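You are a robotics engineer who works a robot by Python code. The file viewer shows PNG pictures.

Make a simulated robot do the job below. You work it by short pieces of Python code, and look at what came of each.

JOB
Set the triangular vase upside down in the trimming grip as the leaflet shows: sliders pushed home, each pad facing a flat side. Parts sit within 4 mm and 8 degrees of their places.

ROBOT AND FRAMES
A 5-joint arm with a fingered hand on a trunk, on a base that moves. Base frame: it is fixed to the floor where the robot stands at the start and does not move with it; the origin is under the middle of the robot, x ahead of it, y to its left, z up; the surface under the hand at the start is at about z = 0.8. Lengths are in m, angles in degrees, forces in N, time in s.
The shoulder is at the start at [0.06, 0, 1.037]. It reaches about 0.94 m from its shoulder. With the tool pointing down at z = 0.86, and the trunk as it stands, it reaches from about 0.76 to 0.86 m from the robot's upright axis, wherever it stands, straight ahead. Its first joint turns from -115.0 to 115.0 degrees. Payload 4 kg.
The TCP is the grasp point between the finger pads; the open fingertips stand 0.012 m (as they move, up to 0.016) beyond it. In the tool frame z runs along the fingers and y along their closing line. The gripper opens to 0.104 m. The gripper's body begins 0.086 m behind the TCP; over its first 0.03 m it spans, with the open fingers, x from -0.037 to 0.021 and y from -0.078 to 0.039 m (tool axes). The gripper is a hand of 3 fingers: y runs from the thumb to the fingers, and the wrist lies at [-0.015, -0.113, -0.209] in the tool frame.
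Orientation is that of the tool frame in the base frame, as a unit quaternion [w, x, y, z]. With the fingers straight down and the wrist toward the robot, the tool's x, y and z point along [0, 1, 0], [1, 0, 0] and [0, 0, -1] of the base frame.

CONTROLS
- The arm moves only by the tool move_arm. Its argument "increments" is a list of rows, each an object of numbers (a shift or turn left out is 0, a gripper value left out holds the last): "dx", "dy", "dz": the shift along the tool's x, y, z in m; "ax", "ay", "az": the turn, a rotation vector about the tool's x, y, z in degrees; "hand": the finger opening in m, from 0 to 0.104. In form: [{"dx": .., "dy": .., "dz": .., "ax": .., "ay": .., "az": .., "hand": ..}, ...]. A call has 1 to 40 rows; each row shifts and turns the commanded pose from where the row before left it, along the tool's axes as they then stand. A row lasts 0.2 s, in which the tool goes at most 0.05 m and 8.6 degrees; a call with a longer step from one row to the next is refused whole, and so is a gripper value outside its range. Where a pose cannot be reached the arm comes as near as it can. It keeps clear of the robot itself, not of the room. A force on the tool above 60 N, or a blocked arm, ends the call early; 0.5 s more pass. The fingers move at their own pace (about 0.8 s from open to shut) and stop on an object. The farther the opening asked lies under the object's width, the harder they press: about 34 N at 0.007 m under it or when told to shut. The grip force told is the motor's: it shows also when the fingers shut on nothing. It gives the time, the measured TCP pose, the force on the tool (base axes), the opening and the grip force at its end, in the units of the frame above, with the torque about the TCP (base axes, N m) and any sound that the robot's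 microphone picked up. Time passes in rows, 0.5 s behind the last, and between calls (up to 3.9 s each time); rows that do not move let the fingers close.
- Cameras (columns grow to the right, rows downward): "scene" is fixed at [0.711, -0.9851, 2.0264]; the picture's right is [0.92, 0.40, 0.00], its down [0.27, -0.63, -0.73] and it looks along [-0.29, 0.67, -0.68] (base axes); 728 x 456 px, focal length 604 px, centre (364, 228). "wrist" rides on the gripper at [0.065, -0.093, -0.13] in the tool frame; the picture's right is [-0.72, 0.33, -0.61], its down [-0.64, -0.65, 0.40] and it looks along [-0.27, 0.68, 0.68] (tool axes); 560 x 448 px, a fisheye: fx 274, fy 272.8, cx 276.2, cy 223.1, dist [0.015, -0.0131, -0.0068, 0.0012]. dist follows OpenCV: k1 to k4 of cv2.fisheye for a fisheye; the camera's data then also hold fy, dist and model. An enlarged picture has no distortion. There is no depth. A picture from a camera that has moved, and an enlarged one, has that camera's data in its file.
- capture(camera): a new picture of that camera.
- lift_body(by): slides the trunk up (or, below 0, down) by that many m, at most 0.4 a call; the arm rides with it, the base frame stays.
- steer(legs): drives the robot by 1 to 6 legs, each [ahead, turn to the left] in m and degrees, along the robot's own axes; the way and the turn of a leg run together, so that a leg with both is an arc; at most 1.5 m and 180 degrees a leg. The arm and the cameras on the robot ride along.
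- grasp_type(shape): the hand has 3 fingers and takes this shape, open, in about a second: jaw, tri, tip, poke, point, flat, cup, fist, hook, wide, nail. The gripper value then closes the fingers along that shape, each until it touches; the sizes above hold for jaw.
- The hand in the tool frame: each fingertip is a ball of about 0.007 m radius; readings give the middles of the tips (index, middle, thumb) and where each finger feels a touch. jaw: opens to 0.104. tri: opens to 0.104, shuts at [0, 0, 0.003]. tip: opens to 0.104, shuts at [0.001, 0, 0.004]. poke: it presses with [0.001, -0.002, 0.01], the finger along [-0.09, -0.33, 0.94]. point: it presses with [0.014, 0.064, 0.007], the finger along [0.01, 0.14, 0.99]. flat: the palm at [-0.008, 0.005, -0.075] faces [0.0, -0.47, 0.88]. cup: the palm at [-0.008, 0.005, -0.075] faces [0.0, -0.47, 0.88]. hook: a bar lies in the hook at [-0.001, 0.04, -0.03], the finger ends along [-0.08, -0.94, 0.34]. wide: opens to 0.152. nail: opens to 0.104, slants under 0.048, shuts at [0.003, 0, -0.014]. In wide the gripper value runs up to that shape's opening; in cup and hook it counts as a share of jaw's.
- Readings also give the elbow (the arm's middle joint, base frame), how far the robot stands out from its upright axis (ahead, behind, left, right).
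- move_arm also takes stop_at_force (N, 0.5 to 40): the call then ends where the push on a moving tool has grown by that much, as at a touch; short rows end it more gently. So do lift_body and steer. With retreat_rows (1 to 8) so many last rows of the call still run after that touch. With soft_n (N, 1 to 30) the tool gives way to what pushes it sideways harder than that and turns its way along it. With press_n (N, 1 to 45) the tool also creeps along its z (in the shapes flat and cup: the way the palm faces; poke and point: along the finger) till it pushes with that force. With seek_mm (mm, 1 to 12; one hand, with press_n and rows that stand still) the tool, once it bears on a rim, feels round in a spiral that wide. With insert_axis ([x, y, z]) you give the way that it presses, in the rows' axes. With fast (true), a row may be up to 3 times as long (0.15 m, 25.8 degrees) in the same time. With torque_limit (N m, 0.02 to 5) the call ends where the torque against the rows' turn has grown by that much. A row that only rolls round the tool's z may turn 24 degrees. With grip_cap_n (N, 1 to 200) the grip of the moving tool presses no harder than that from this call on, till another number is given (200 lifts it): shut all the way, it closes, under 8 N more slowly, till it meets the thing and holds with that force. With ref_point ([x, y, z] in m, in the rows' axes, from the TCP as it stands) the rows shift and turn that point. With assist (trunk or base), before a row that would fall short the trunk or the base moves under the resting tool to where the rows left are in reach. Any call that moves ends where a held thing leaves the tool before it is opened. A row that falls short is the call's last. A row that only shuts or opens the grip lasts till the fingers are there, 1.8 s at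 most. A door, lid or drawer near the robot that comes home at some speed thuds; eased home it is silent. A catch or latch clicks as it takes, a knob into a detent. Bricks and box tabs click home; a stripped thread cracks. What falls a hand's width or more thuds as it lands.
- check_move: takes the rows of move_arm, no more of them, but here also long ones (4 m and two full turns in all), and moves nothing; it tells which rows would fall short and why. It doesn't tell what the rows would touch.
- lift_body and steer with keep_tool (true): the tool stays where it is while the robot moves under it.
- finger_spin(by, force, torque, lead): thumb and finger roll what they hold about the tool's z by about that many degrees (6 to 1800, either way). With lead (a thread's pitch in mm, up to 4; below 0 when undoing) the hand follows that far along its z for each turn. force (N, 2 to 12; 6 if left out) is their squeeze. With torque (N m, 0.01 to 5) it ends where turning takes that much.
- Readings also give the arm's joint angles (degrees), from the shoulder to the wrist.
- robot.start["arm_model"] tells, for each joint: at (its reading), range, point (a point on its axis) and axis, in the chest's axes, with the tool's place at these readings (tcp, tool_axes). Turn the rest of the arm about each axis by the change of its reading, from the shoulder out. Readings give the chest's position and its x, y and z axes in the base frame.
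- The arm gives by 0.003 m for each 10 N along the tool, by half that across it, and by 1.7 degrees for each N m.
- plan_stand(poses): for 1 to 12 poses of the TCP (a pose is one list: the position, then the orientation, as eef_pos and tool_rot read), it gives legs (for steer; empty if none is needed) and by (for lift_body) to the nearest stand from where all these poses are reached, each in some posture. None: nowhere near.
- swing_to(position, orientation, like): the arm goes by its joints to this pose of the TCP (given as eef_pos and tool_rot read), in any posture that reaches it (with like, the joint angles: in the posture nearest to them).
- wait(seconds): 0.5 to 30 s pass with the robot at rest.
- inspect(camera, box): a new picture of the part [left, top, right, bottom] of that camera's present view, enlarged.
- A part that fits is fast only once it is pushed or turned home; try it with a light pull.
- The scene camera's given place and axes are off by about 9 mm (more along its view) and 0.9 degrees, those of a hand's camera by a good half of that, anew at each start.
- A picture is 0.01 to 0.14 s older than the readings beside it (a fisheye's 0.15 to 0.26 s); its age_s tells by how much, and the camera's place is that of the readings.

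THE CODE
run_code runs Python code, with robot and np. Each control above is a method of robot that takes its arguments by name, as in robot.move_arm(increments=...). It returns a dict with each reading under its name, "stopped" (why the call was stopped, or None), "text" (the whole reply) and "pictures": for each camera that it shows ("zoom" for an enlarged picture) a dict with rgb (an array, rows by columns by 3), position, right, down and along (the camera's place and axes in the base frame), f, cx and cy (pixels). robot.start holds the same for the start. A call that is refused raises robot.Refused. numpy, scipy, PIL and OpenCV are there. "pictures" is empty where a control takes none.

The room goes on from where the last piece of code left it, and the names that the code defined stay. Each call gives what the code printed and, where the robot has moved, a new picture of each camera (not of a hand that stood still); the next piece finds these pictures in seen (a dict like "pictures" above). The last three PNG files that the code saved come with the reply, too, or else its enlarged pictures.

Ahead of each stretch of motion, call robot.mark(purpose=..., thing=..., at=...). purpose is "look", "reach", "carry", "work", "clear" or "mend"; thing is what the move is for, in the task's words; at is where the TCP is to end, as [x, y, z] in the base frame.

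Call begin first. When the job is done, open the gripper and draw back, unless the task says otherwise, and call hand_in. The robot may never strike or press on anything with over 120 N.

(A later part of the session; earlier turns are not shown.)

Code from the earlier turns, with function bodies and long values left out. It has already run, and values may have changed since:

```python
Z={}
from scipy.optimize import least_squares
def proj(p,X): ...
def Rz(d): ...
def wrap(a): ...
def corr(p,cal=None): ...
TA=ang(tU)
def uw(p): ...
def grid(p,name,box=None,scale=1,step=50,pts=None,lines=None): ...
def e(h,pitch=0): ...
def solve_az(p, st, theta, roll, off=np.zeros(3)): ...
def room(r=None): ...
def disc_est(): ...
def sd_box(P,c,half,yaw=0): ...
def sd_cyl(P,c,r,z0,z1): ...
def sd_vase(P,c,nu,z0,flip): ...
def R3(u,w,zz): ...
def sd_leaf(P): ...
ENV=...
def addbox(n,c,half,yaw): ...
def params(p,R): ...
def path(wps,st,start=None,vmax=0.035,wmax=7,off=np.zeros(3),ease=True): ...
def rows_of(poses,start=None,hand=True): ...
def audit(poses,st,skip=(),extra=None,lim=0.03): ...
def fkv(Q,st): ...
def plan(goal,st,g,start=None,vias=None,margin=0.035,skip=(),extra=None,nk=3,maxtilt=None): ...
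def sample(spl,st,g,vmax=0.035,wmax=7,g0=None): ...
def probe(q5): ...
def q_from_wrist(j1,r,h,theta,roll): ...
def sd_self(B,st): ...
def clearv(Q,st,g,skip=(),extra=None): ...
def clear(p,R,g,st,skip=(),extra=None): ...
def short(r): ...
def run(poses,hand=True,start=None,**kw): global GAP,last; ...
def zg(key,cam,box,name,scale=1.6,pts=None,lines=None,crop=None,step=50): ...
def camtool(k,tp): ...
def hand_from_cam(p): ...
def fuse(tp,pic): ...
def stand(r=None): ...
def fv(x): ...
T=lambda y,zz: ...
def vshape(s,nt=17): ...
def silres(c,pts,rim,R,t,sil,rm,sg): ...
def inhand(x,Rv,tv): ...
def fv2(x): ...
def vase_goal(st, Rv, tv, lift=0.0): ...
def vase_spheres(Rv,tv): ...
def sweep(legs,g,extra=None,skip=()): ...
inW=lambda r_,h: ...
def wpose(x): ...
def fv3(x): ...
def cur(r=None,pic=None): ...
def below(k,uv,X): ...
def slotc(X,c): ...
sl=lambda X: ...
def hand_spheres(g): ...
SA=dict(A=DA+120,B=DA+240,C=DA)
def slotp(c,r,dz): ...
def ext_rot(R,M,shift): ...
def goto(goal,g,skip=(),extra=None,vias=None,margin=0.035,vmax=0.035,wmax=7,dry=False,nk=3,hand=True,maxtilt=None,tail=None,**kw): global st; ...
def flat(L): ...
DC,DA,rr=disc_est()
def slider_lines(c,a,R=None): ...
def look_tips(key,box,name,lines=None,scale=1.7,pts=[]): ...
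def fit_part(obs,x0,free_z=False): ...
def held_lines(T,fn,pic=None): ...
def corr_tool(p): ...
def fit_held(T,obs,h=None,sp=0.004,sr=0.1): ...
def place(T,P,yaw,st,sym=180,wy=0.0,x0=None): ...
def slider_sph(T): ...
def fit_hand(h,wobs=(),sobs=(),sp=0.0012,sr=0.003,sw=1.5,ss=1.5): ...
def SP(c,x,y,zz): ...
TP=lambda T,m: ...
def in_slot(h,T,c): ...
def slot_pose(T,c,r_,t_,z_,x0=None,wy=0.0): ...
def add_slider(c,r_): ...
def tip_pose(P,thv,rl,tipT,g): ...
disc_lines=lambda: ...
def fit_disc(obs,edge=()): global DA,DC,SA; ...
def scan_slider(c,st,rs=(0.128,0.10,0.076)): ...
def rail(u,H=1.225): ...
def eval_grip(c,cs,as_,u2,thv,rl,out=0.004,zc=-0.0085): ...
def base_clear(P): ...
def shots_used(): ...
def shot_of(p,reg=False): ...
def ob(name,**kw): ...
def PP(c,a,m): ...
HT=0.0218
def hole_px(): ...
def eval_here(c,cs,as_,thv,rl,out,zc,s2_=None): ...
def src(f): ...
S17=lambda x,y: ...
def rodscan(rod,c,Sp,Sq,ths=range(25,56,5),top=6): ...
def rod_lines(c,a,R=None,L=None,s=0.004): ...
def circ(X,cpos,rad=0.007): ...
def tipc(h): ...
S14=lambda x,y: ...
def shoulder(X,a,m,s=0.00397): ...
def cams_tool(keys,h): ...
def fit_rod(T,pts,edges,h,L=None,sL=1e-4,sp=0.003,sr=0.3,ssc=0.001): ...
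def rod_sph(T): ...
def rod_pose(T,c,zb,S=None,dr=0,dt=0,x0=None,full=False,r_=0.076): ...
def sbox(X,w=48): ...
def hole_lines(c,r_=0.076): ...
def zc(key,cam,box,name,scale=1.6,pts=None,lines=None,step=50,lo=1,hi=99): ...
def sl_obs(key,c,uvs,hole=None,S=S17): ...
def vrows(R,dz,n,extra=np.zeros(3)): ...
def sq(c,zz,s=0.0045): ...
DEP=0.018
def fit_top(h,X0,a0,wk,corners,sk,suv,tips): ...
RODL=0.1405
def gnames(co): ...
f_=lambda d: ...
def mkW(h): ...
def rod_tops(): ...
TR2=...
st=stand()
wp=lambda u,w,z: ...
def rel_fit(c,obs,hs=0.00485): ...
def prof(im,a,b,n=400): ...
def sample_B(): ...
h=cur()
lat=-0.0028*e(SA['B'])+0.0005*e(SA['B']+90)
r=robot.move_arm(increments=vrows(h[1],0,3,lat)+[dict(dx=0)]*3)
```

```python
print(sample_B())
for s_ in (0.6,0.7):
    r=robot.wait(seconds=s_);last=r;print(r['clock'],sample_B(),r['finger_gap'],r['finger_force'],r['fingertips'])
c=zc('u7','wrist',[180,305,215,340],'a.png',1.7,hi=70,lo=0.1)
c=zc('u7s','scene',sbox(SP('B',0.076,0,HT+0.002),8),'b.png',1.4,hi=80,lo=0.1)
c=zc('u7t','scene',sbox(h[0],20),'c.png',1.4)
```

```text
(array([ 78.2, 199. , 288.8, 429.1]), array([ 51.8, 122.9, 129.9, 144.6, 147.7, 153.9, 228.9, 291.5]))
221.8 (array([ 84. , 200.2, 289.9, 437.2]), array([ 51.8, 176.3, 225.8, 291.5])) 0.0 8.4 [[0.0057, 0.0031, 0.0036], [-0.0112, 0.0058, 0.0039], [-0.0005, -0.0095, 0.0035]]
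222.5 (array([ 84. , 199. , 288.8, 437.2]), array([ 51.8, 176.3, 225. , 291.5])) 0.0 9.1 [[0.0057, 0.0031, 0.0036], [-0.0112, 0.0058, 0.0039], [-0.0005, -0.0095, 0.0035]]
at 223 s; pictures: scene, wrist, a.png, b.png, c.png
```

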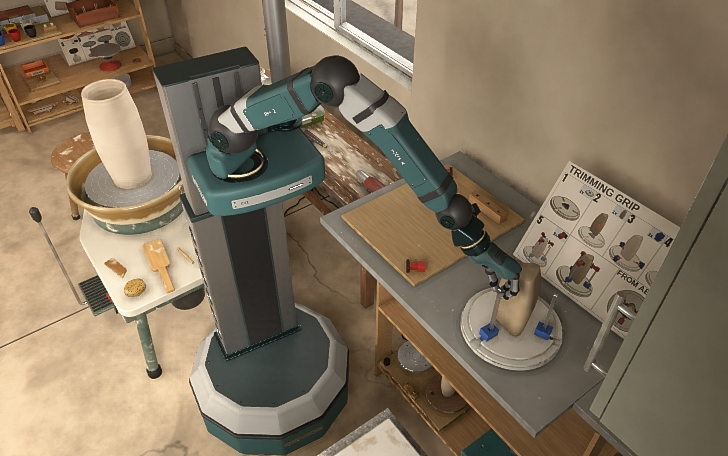

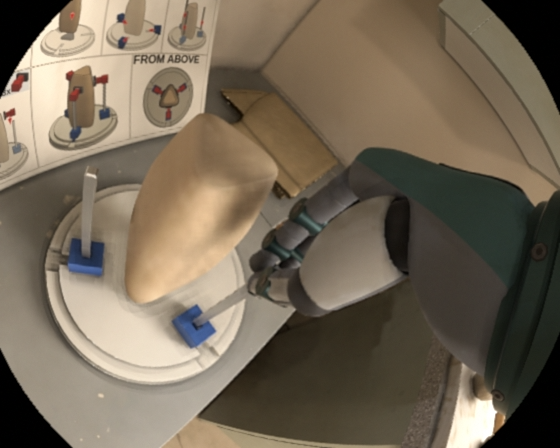

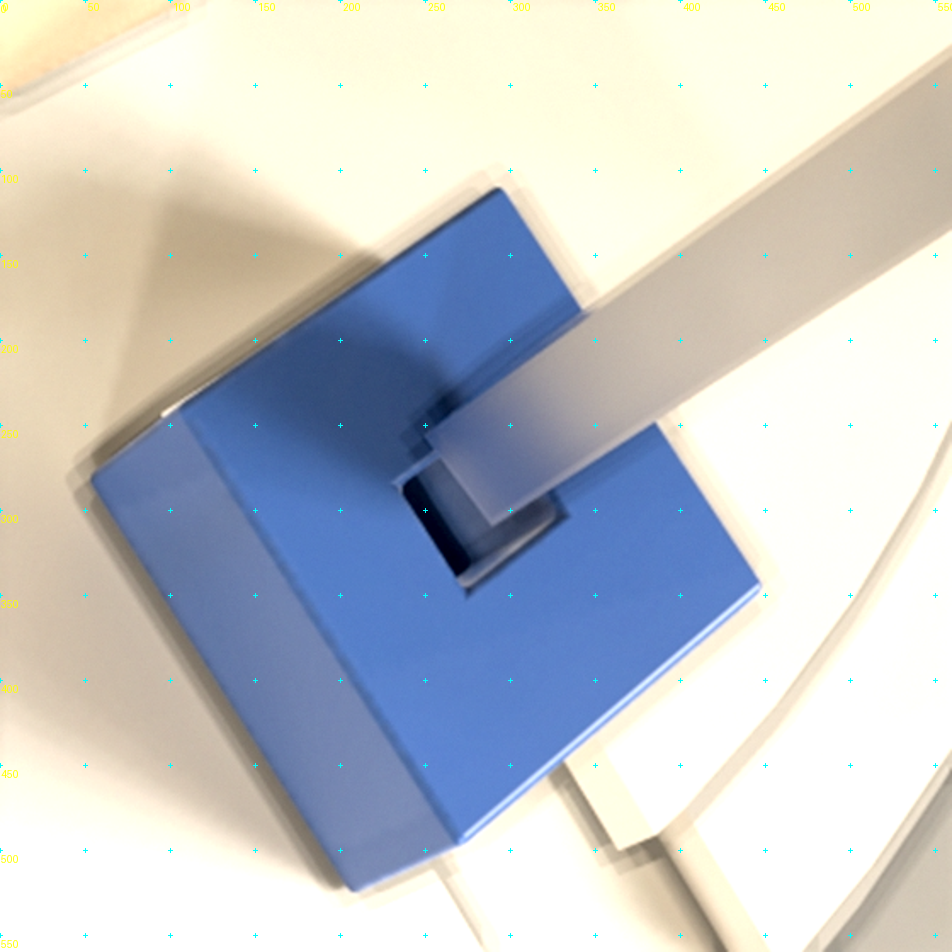

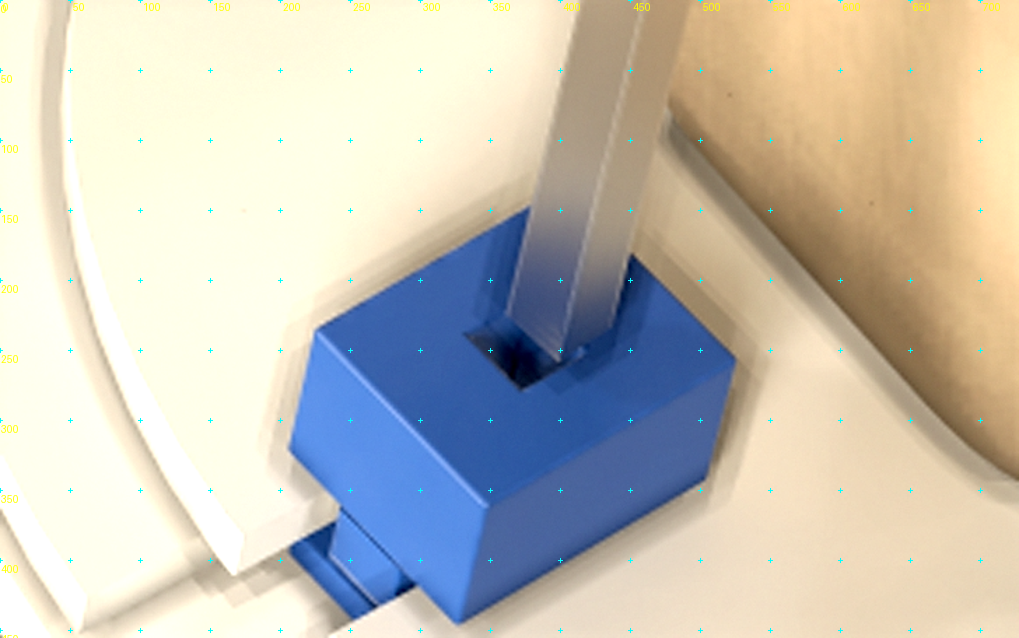

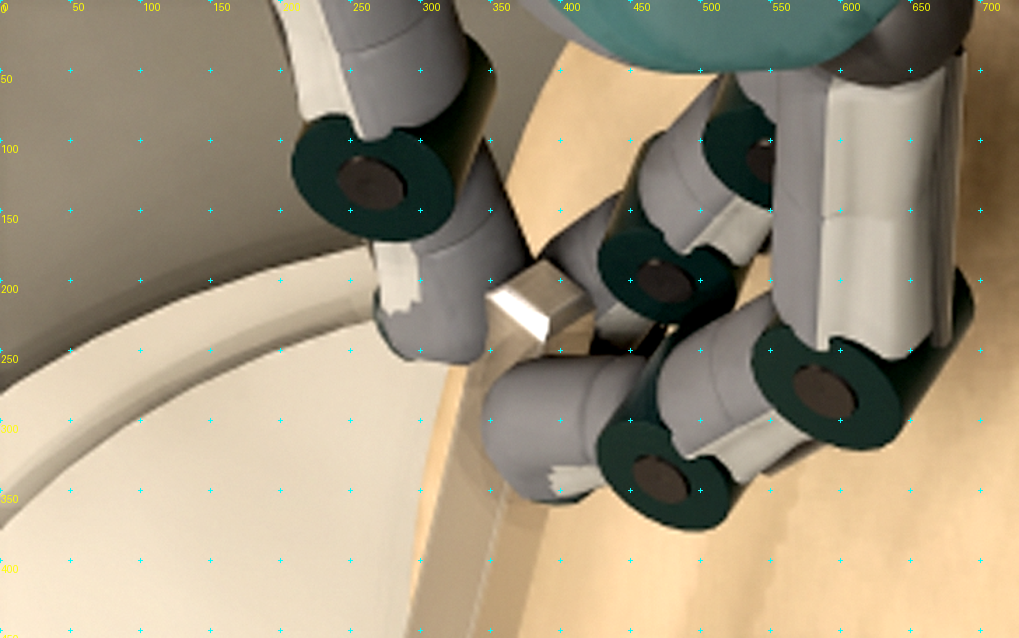

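```python
xo=rel_fit('B',[('u7',S17,[((-1,-1),(393,482)),((1,-1),(467,597)),((1,1),(570,517))],[((-1,-1),(427,437)),((1,-1),(493,525))]),
 ('u7s',S14,[((1,1),(522,391)),((1,-1),(464,333))],[((1,-1),(508,315)),((1,1),(561,364)),((-1,1),(613,327))])])
```

```text
foot r,t,z mm [-2.5   1.52  2.73] yaw 5.6 [-0.5 -0.5  0.5  0.7 -0.3  0.2  0.1 -0.4  0.4  0.3]
at 223 s; pictures: none, as the robot has not moved
```

```python
h1=cur();lat=0.0024*e(SA['B'])-0.0015*e(SA['B']+90)
robot.mark(purpose='work',thing='square rod',at=[float(x) for x in h1[0]+lat-[0,0,0.0207]])
r=robot.move_arm(increments=vrows(h1[1],0.0,3,lat)+[dict(dx=0)]+vrows(h1[1],-0.005,4)+vrows(h1[1],-0.024,8),stop_at_force=4);last=r;short(r)
h=cur();print('went',((h[0]-h1[0])*1000).round(1))
c=zc('u7','wrist',[180,295,215,330],'a.png',1.7,hi=70,lo=0.1)
c=zc('u7s','scene',sbox(SP('B',0.076,0,HT+0.002),8),'b.png',1.4,hi=80,lo=0.1)
c=zc('u8t','scene',sbox(SP('B',0.066,0,HT+0.09),72),'c.png',1.4,lines=rod_tops()+hole_lines('B'))
```

```text
{'stopped': "stopped in row 16: the force on the tool changed by as much as was asked; the commanded pose now lies on the row's line, as far along as the tool got", 'clock': 226.2, 'eef_pos': [0.642, -0.0552, 0.9715], 'wrist_force': [-0.1, -0.6, 1.6], 'torque': [0.0, 0.0, 0.01], 'finger_gap': 0.0016, 'finger_force': 8.4, 'fingertips': [[0.0057, 0.0031, 0.0036], [-0.0112, 0.0058, 0.0039], [0.0006, -0.0087, 0.0015]], 'joint angles': [-34.5, 50.3, 0.0, 88.2, 0.0, 1.0, 7.5], 'chest position': [-0.0813, 0.006, 1.2257]} ['touch: [[0.0013, 0.0018, 0.0016], [-0.008, 0.0029, 0.0042], [-0.0021, -0.0043, 0.0019]]', "joints allow a turn about the tool's z of: [0.0, 0.0]", "stopped in row 16: the force on the tool changed by as much as was asked; the commanded pose now lies on the row's line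, as far along as the tool got"]
went [ -3.7  -2.  -20.7]
at 226 s; pictures: scene, wrist, a.png, b.png, c.png
```

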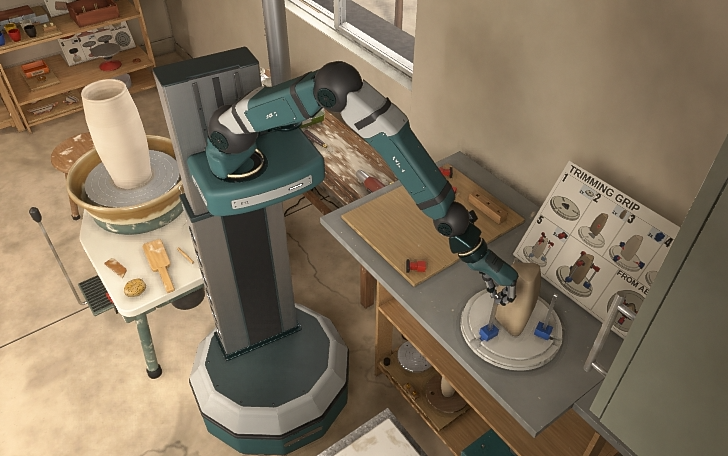

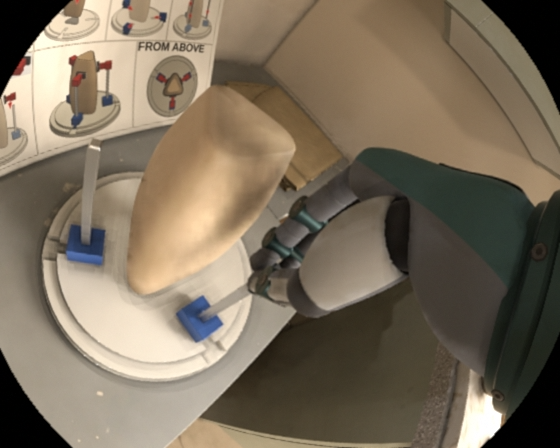

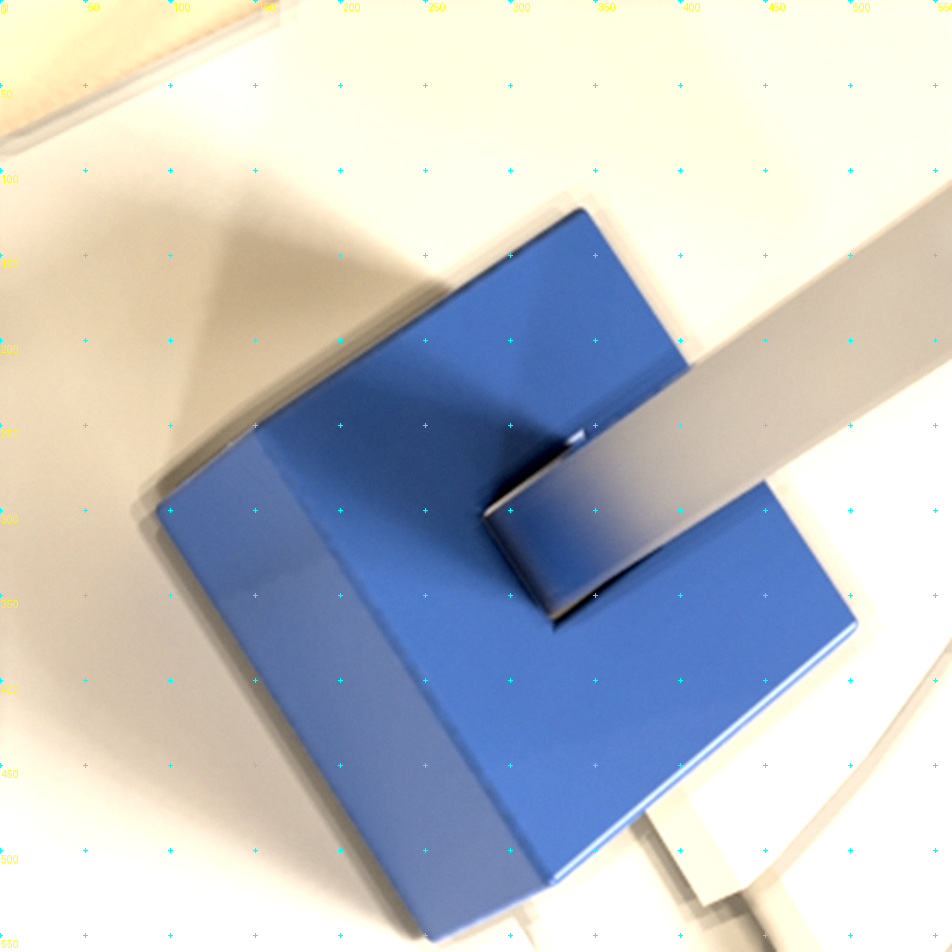

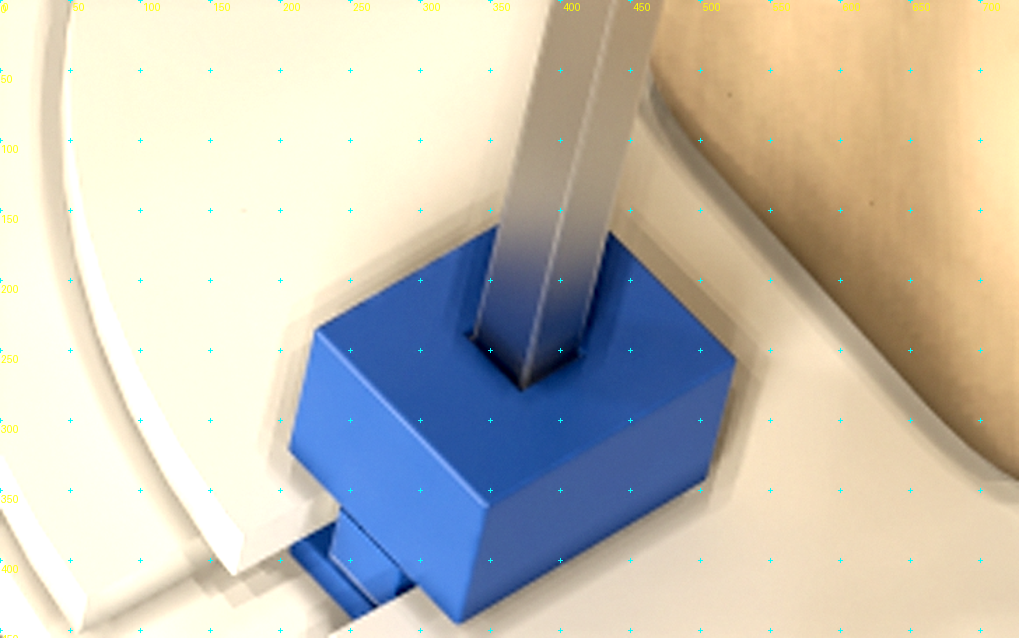

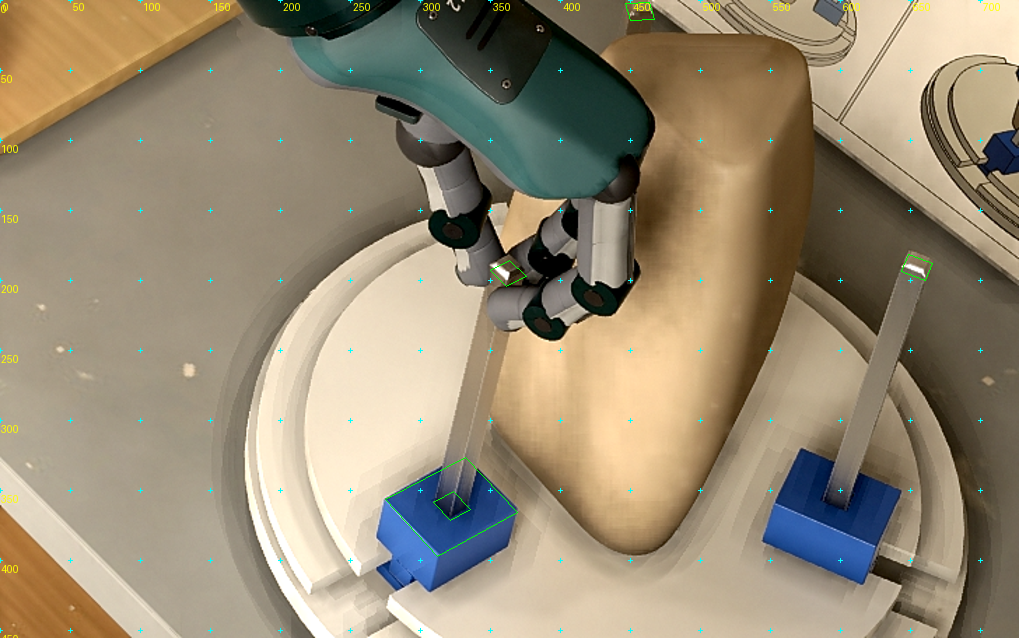

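```python
addbox('rodB',SP('B',0.076,0,HT-DEP+RODL/2),[.004,.004,RODL/2],SA['B'])
def show(key,name,scale=1.7,lines=None,lo=0.5,hi=99.5,C=None,gam=0.8):
    q=dict(Z[key]);im=q['rgb'].astype(float);a,b=np.percentile(im,lo),np.percentile(im,hi);q['rgb']=(np.clip((im-a)/(b-a),0,1)**gam*255).astype(np.uint8);c=C or corr(Z[key])
    grid(q,name,None,scale,50,lines=None if lines is None else [proj(c,np.array(L)) for L in lines])
show('P3w','a.png');show('P2x','b.png')
Z['Ps']=robot.inspect(camera='scene',box=[422,161,470,201])['pictures']['zoom'];show('Ps','c.png',1.4)
```

```text
at 226 s; pictures: a.png, b.png, c.png
```

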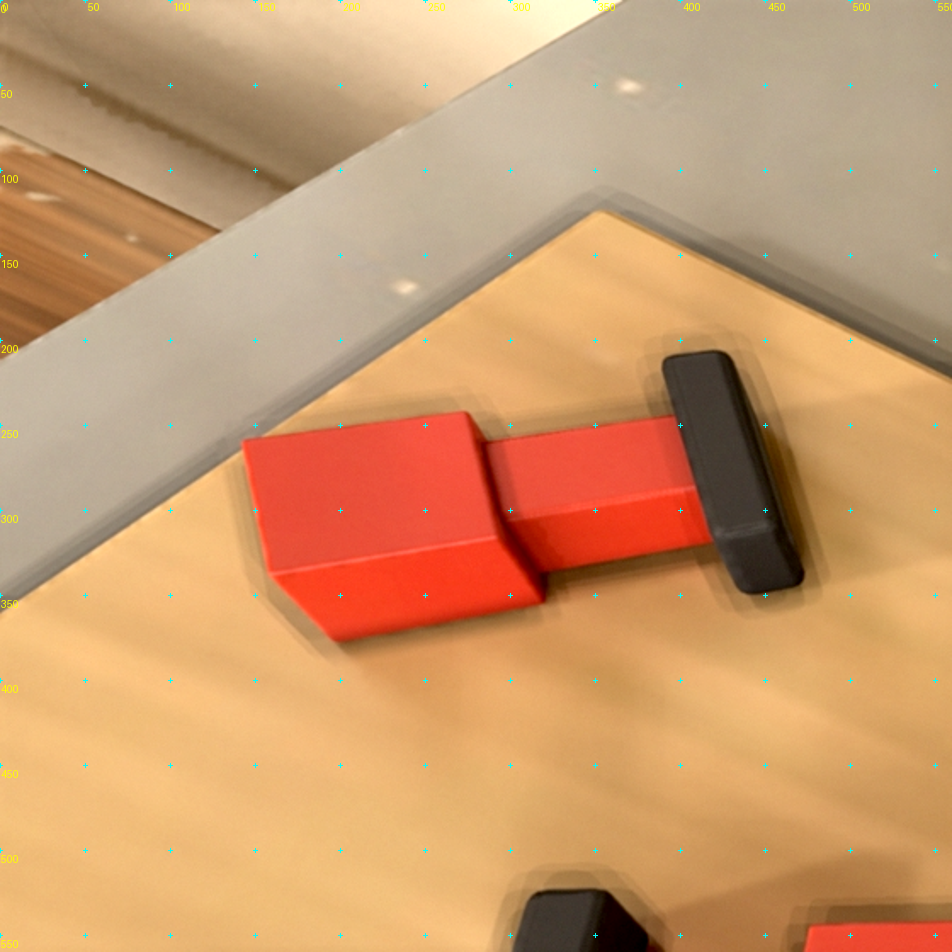

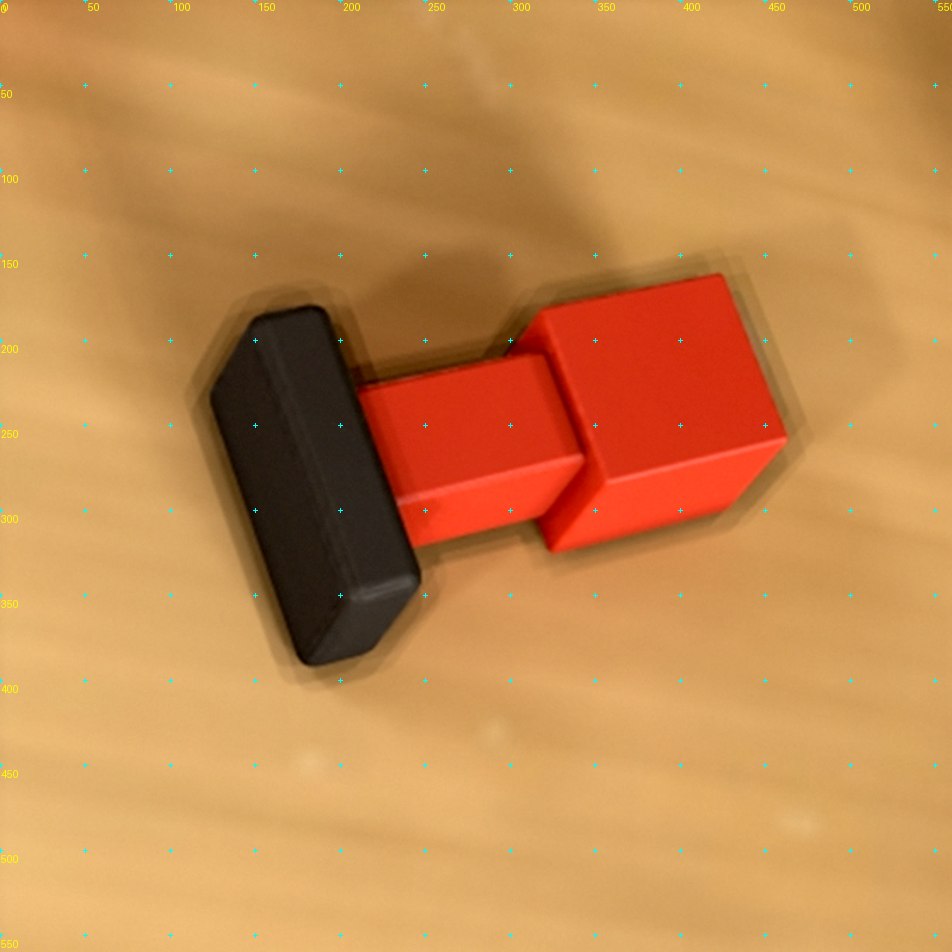

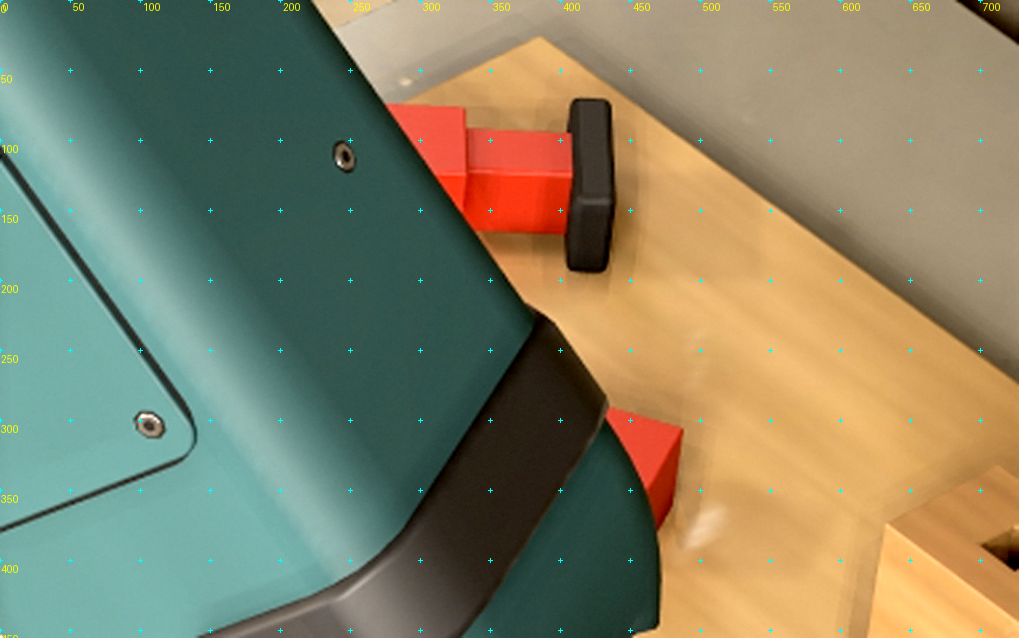

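```python
show('P3x','a.png')
q=dict(Z['r5s']);grid(q,'b.png',[30,190,210,410],4.2,20)
Z['P1s']=robot.inspect(camera='scene',box=[396,252,436,280])['pictures']['zoom'];show('P1s','c.png',1.4)
```

```text
at 226 s; pictures: a.png, b.png, c.png
```

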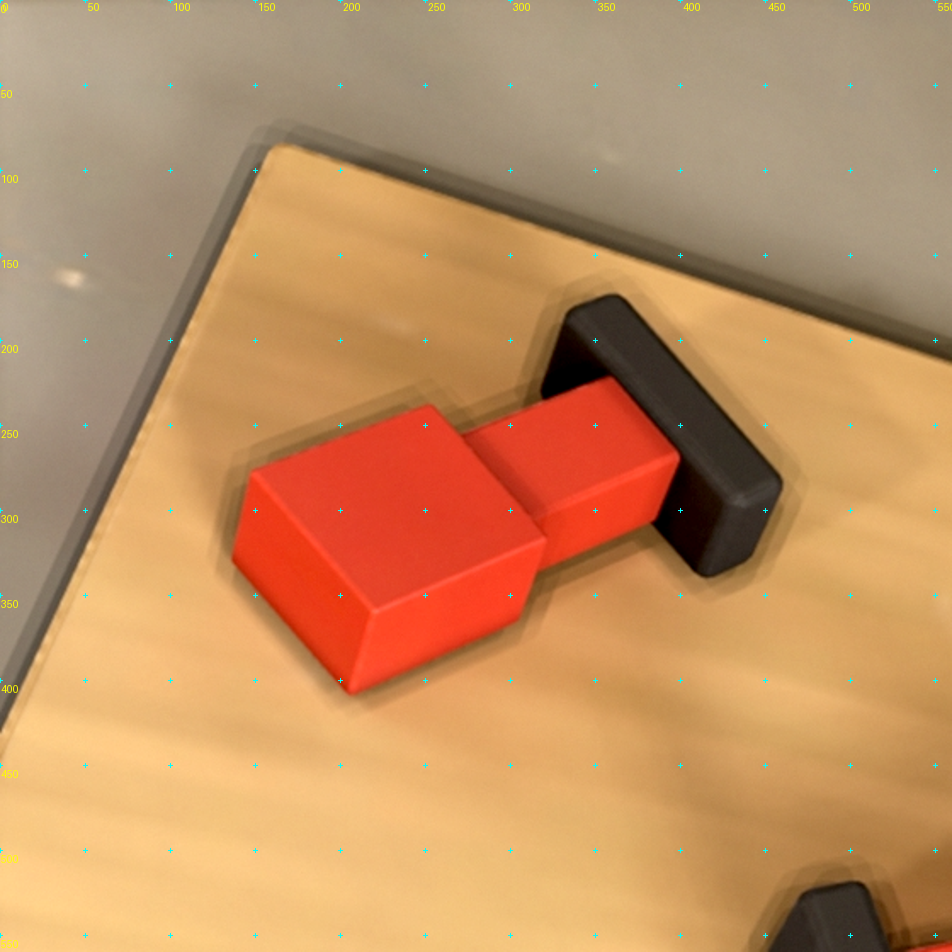

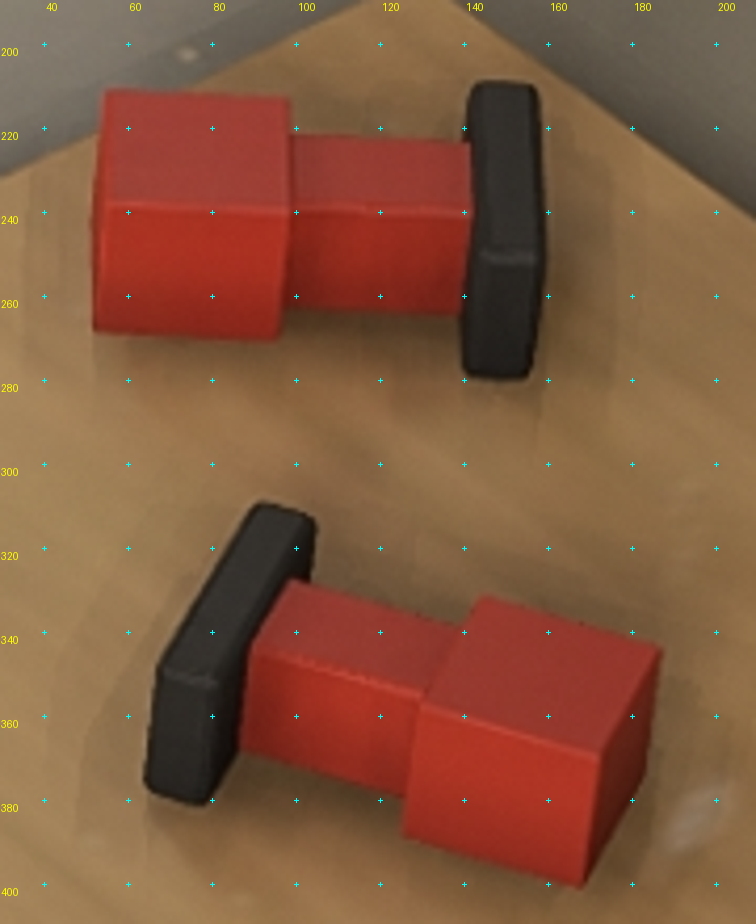

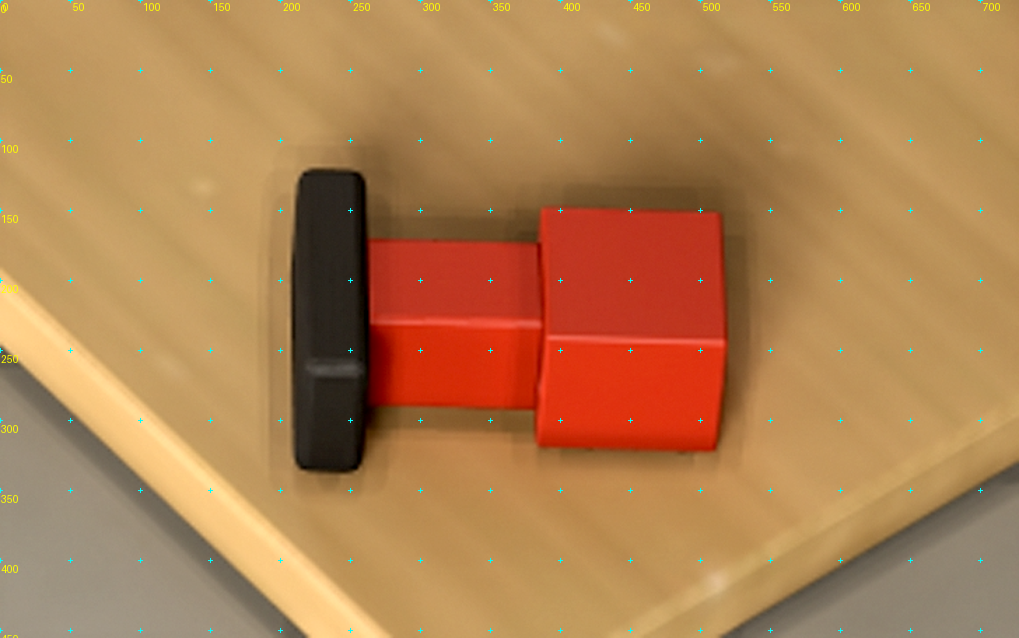

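```python
R5=lambda x,y:(30+x/4.2,190+y/4.2)
def padpt(D,m):
    a,b,hb,xn,cn,z1,z2,xp,dd,zp=D;k,sx,sy,lo=m
    if k=='b': return np.array([sx*a,sy*b,-hb if lo else 0])
    if k=='n': return np.array([xn if sx>0 else a,sy*cn,-z2 if lo else -z1])
    return np.array([xp if sx>0 else xn,sy*dd,-hb if lo else zp])
PO={'p3':[('r5s',R5,[(('b',-1,1,0),(105,89)),(('b',1,1,0),(290,98)),(('b',-1,-1,0),(106,200)),(('b',1,-1,0),(289,208)),(('b',-1,-1,1),(93,330)),(('b',1,-1,1),(278,341)),(('n',1,-1,0),(472,210)),(('p',1,1,0),(538,83)),(('p',1,-1,1),(530,381))]),
 ('P3w',S17,[(('b',-1,1,0),(243,440)),(('b',1,1,0),(468,411)),(('b',1,-1,0),(500,536)),(('b',-1,-1,0),(270,572)),(('b',-1,-1,1),(335,642)),(('b',1,-1,1),(545,601))]),
 ('P3x',S17,[(('b',-1,1,0),(252,470)),(('b',1,1,0),(430,404)),(('b',1,-1,0),(547,538)),(('b',-1,-1,0),(375,611)),(('b',-1,1,1),(232,560)),(('b',-1,-1,1),(350,694)),(('b',1,-1,1),(520,619)),(('n',1,1,0),(611,376)),(('n',1,-1,0),(680,456)),(('n',1,-1,1),(654,523)),(('p',-1,1,0),(566,311)),(('p',1,1,0),(620,291)),(('p',1,-1,0),(785,481)),(('p',-1,-1,0),(734,502)),(('p',-1,-1,1),(703,580))])],
'p2':[('r5s',R5,[(('b',1,-1,0),(483,596)),(('b',-1,-1,0),(663,649)),(('b',-1,1,0),(599,754)),(('b',1,1,0),(421,703)),(('b',1,1,1),(402,835)),(('b',-1,1,1),(582,888)),(('n',1,-1,0),(291,577)),(('n',1,1,0),(250,649)),(('n',1,1,1),(238,748))]),
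 ('P2w',S17,[(('b',1,-1,0),(596,333)),(('b',-1,-1,0),(803,326)),(('b',-1,1,0),(776,489)),(('b',1,1,0),(558,502)),(('b',1,1,1),(595,542)),(('b',-1,1,1),(795,526)),(('n',1,-1,0),(366,376)),(('n',1,1,0),(334,489)),(('n',1,1,1),(374,522)),(('p',1,-1,0),(297,293)),(('p',-1,-1,0),(377,292)),(('p',1,1,0),(208,576)),(('p',-1,1,0),(300,568)),(('p',1,1,1),(268,613))]),
 ('P2x',S17,[(('b',1,-1,0),(545,309)),(('b',-1,-1,0),(722,273)),(('b',-1,1,0),(788,437)),(('b',1,1,0),(610,483)),(('b',1,1,1),(553,553)),(('b',-1,1,1),(727,511)),(('n',-1,-1,0),(541,352)),(('n',-1,1,0),(583,457)),(('p',1,-1,0),(252,316)),(('p',-1,-1,0),(322,303)),(('p',-1,1,0),(423,582)),(('p',1,1,0),(352,597)),(('p',1,1,1),(303,668)),(('p',1,-1,1),(208,396))])],
'p1':[('P1s',S14,[(('b',1,-1,0),(541,207)),(('b',-1,-1,0),(722,213)),(('b',-1,1,0),(726,343)),(('b',1,1,0),(546,337)),(('b',1,1,1),(537,446)),(('b',-1,1,1),(716,451)),(('n',1,-1,0),(368,239)),(('n',1,1,0),(371,320)),(('n',1,1,1),(367,404)),(('p',1,-1,0),(300,169)),(('p',-1,-1,0),(363,170)),(('p',1,1,0),(303,366)),(('p',-1,1,0),(366,367)),(('p',1,1,1),(296,471)),(('p',-1,1,1),(360,472))])]}
CCs={k:corr(Z[k]) for v in PO.values() for k,_,_ in v};OFFK={'P2w':0,'P3w':0,'P2x':1,'P3x':1}
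def fpad(x):
    D=x[:10];zb=x[10];o=[]
    for i,n in enumerate(('p1','p2','p3')):
        c0=np.r_[x[11+3*i:13+3*i],zb+D[2]];R=Rz(x[13+3*i])
        for k,S,L in PO[n]:
            off=x[20+3*OFFK[k]:23+3*OFFK[k]] if k in OFFK else 0
            o+=list((proj(CCs[k],np.array([c0+R@padpt(D,m)+off for m,_ in L]))-np.array([S(*uv) for _,uv in L])).ravel()/(0.6 if k=='r5s' else 1.5))
    return np.r_[o,x[20:]/0.0012]
x0=np.r_[.0107,.0105,.019,.033,.007,.002,.016,.041,.016,0,.8135,.415,.096,201,.3974,.4335,178,.3317,.5094,20,np.zeros(6)]
s=least_squares(fpad,x0,x_scale=[.001]*11+[.001,.001,1]*3+[.001]*6,loss='soft_l1');PD=s.x[:10].copy()
print('a b hb xn cn z1 z2 xp d zp',(PD*1000).round(1),'board',s.x[10].round(4),s.x[11:20].round(4),(s.x[20:]*1000).round(1),np.abs(fpad(s.x)).max(),fpad(s.x).std())
PAD={n:(np.r_[s.x[11+3*i:13+3*i],s.x[10]+PD[2]],s.x[13+3*i]) for i,n in enumerate(('p1','p2','p3'))}
for n in PAD: print(n,uw(PAD[n][0]),PAD[n][0][2].round(4),round(PAD[n][1]-TA,1))
```

```text
a b hb xn cn z1 z2 xp d zp [10.7 10.7 19.4 32.3  6.7  2.4 17.6 40.  16.3 -0.4] board 0.8129 [  0.4167   0.0962 201.1401   0.398    0.4331 178.1396   0.3322   0.509   19.1893] [ 0.2 -0.1 -0.6 -0.1  0.   0.4] 3.617241490116953 0.7083048515443982
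p1 [0.309 0.296] 0.8322 231.9
p2 [0.12  0.576] 0.8322 208.9
p3 [0.025 0.607] 0.8322 50.0
at 226 s; pictures: none, as the robot has not moved
```

```python
PA,PB,PH,PXN,PCN,PZ1,PZ2,PXP,PDW=0.0107,0.0107,0.0194,0.0323,0.0067,0.0024,0.0176,0.040,0.0163
def pad_lines(c,a,R=None):
    R=Rz(a) if R is None else R
    def bx(x0,x1,w,z0,z1):
        q=lambda zz:np.array([[x0,-w,zz],[x1,-w,zz],[x1,w,zz],[x0,w,zz],[x0,-w,zz]])
        return [q(z0),q(z1)]+[np.array([[x,y,z0],[x,y,z1]]) for x in(x0,x1) for y in(-w,w)]
    return [x@R.T+c for x in bx(-PA,PA,PB,0,-PH)+bx(PA,PXN,PCN,-PZ1,-PZ2)[:1]+bx(PXN,PXP,PDW,0,-PH)]
def pad_sph(T): return np.array([[*(T[0]+T[1]@np.array(m)),0.004] for m in [(x,y,zz) for x,w in((-.007,.007),(.007,.007),(.036,.0125)) for y in(-w,0,w) for zz in(-.004,-.0155)]])
def add_pad(n,c,a):
    R=Rz(a);ENV[n]=lambda P,c=np.array(c),R=R,a=a:np.minimum(sd_box(P,c+R@[0.0108,0,-PH/2],np.array([0.0215,PB,PH/2]),a),sd_box(P,c+R@[0.036,0,-PH/2],np.array([0.004,PDW,PH/2]),a))
for n in PAD: add_pad(n,*PAD[n])
GP=np.array([-0.0025,-0.0012,0.0037])
def tr_of(dl):
    return np.degrees(np.arcsin(0.6/np.cos(np.radians(dl)))),-np.degrees(np.arcsin(np.sin(np.radians(dl))/0.8))
def cage_pose(c,cl,xo=0.0025,S=None,hmin=0.0088,dz=0,sgn=1):
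    """hand with level closing line of heading cl round the block at c; sgn=+1: plate toward tool +x"""
    S=S or st;dl=0
    for i in range(6):
        t_,r_=tr_of(dl);P=c+xo*e(cl+90*sgn);az,R=solve_az(P,S,t_,r_,GP);dl=np.clip(wrap(cl-az),-52,52)
    P=P+[0,0,-PH+max(hmin+0.0085*abs(R[2,0]),0.011)+dz];return P,t_,r_,dl
def tips_at(g): return np.array([[0.006,g/2+0.0072,0.004],[-0.011,g/2+0.0072,0.004],[0,-g/2-0.0078,0.003]])
c2p,a2p=PAD['p2']
for cl in (110,100,90,80,70,60,50,45,40,35):
    P,t_,r_,dl=cage_pose(c2p,cl+TA);p_,R_,_=tip_pose(P,t_,r_,GP,0.024);cc,q,m=clear(p_,R_,0.024,st,skip=('p2',))
    print(cl,round(dl,1),round(t_),round(r_),round(m),((tips_at(0.024)@R_.T+p_)[:,2]-c2p[2]+PH).round(4),f_(cc))
PADZ=HT-DEP+RODL+0.006
for cl in (45,40,36):
    P,t_,r_,dl=cage_pose(c2p,cl+TA,xo=0.001);p_,R_,_=tip_pose(P,t_,r_,GP,0.024);T=(R_.T@(c2p-p_),R_.T@Rz(cl+TA+90))
    o=place(T,SP('B',0.076,0,PADZ),SA['B']+180,st,sym=360);cc,q,m=clear(o[0],o[1],0.028,st,skip=('rodB',));print(cl,o[2:],round(m),f_(cc))
```

```text
110 30.5 44 -39 25 [0.0085 0.016  0.0121] {'table': 0.014, 'board': -0.0, 'p3': 0.023}
100 21.3 40 -27 26 [0.0085 0.0134 0.0113] {'table': 0.014, 'board': -0.0, 'p3': 0.028}
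90 12.0 38 -15 27 [0.0093 0.012  0.0113] {'table': 0.015, 'board': 0.0}
80 2.7 37 -3 27 [0.0103 0.011  0.0117] {'table': 0.016, 'board': 0.002}
70 -6.6 37 8 28 [0.0114 0.0099 0.012 ] {'table': 0.016, 'board': 0.001, 'rack': 0.026}
60 -15.9 39 20 29 [0.0125 0.0088 0.0123] {'table': 0.015, 'board': 0.0, 'rack': 0.018}
50 -25.3 42 32 29 [0.0145 0.0085 0.0134] {'table': 0.014, 'board': -0.0, 'rack': 0.011}
45 -30.1 44 39 30 [0.0159 0.0085 0.0142] {'table': 0.015, 'board': -0.0, 'rack': 0.009}
40 -34.9 47 46 30 [0.0174 0.0085 0.0152] {'table': 0.015, 'board': -0.0, 'rack': 0.008}
35 -39.7 51 53 30 [0.0191 0.0085 0.0162] {'table': 0.015, 'board': -0.0, 'rack': 0.01}
45 (array([43.8363, 38.6373]), np.float64(0.12768789553393844), np.float64(0.0014733365282908783)) 54 {'vase': 0.028}
40 (array([46.9047, 45.4334]), np.float64(-4.8580543272008185), np.float64(0.001499747399609888)) 51 {}
36 (array([50.1459, 51.2376]), np.float64(-8.84821421555904), np.float64(0.0015269442708682576)) 49 {}
at 226 s; pictures: none, as the robot has not moved
```

```python
P,t_,r_,dl=cage_pose(c2p,110+TA,hmin=0.0095);pg,Rg,_=tip_pose(P,t_,r_,GP,0.036);thv,rl=t_,r_
robot.mark(purpose='clear',thing='square rod',at=[float(x) for x in h[0]+[0,0,0.04]])
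r=robot.move_arm(increments=[dict(hand=0.018)]);last=r;short(r);GAP=0.018
h=cur();t0,r0=params(*h)
W=[(h[0]+[0,0,0.028],t0,r0,0.018),(h[0]+[0,0,0.042]+0.045*e(TA+200),t0,r0-2,0.018),(R3(0.36,0.38,0.98),41,-15,0.036),(pg+[0,0,0.06]+0.04*e(TA-40),thv,rl+3,0.036),(pg+[0,0,0.03],thv,rl,0.036)]
PS=path(W,st,start=h,vmax=0.038);PS=[(a,b,0.018 if i<4 else 0.036) for i,(a,b,_) in enumerate(PS)];audit(PS,st,lim=0.035)
robot.mark(purpose='reach',thing='red pad',at=[float(x) for x in pg])
r=run(PS+[PS[-1]],hand=True,start=h)
h=cur()
c=look_tips('v1',[180,200,310,330],'a.png',lines=pad_lines(c2p,a2p))
c=zg('v1s','scene',sbox(c2p+[0,0,0.015],32),'b.png',1.4,lines=tipc(h)+pad_lines(c2p,a2p)[:1])
c=zg('v1a','scene',sbox(DC+[0,0,0.1],80),'c.png',1.4,lines=rod_tops()+hole_lines('B')+hole_lines('C'))
```

```text
{'stopped': None, 'clock': 227.2, 'eef_pos': [0.6412, -0.0529, 0.9688], 'wrist_force': [0.3, 0.2, -0.4], 'torque': [0.0, 0.02, 0.01], 'finger_gap': 0.0177, 'finger_force': 0.0, 'fingertips': [[0.0074, 0.0165, 0.004], [-0.0112, 0.0159, 0.0038], [0.0003, -0.0161, 0.004]], 'joint angles': [-34.6, 50.4, 0.0, 88.3, 0.0, 1.0, 7.6], 'chest position': [-0.0813, 0.006, 1.2257]} ['mean force: [0.17, -0.21, 0.17]', "joints allow a turn about the tool's z of: [0.0, 0.0]"]
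19 rows; joint margin 25.2 (18, array([-87.,  60.,  95., -20., -39.])) near: {'board': (0.0303, 18), 'p2': (0.019, 18), 'vase': (0.0169, 0), 'rodB': (0.0054, 0)}
{'stopped': None, 'clock': 232.1, 'eef_pos': [0.3918, 0.437, 0.858], 'wrist_force': [-0.5, 0.2, 0.3], 'torque': [0.01, 0.0, 0.01], 'finger_gap': 0.0362, 'finger_force': 0.1, 'fingertips': [[0.0053, 0.0254, 0.0039], [-0.0101, 0.0249, 0.0041], [-0.0002, -0.025, 0.0023]], 'joint angles': [-86.7, 60.2, 0.0, 95.2, 0.0, -19.6, -39.1], 'chest position': [-0.0812, 0.0062, 1.2257]} ["joints allow a turn about the tool's z of: [0.0, 0.0]"]
pos err mm [1.8 0.7 0.6] rot err [ 0.2   0.21 -0.33]
at 232 s; pictures: scene, wrist, a.png, b.png, c.png
```

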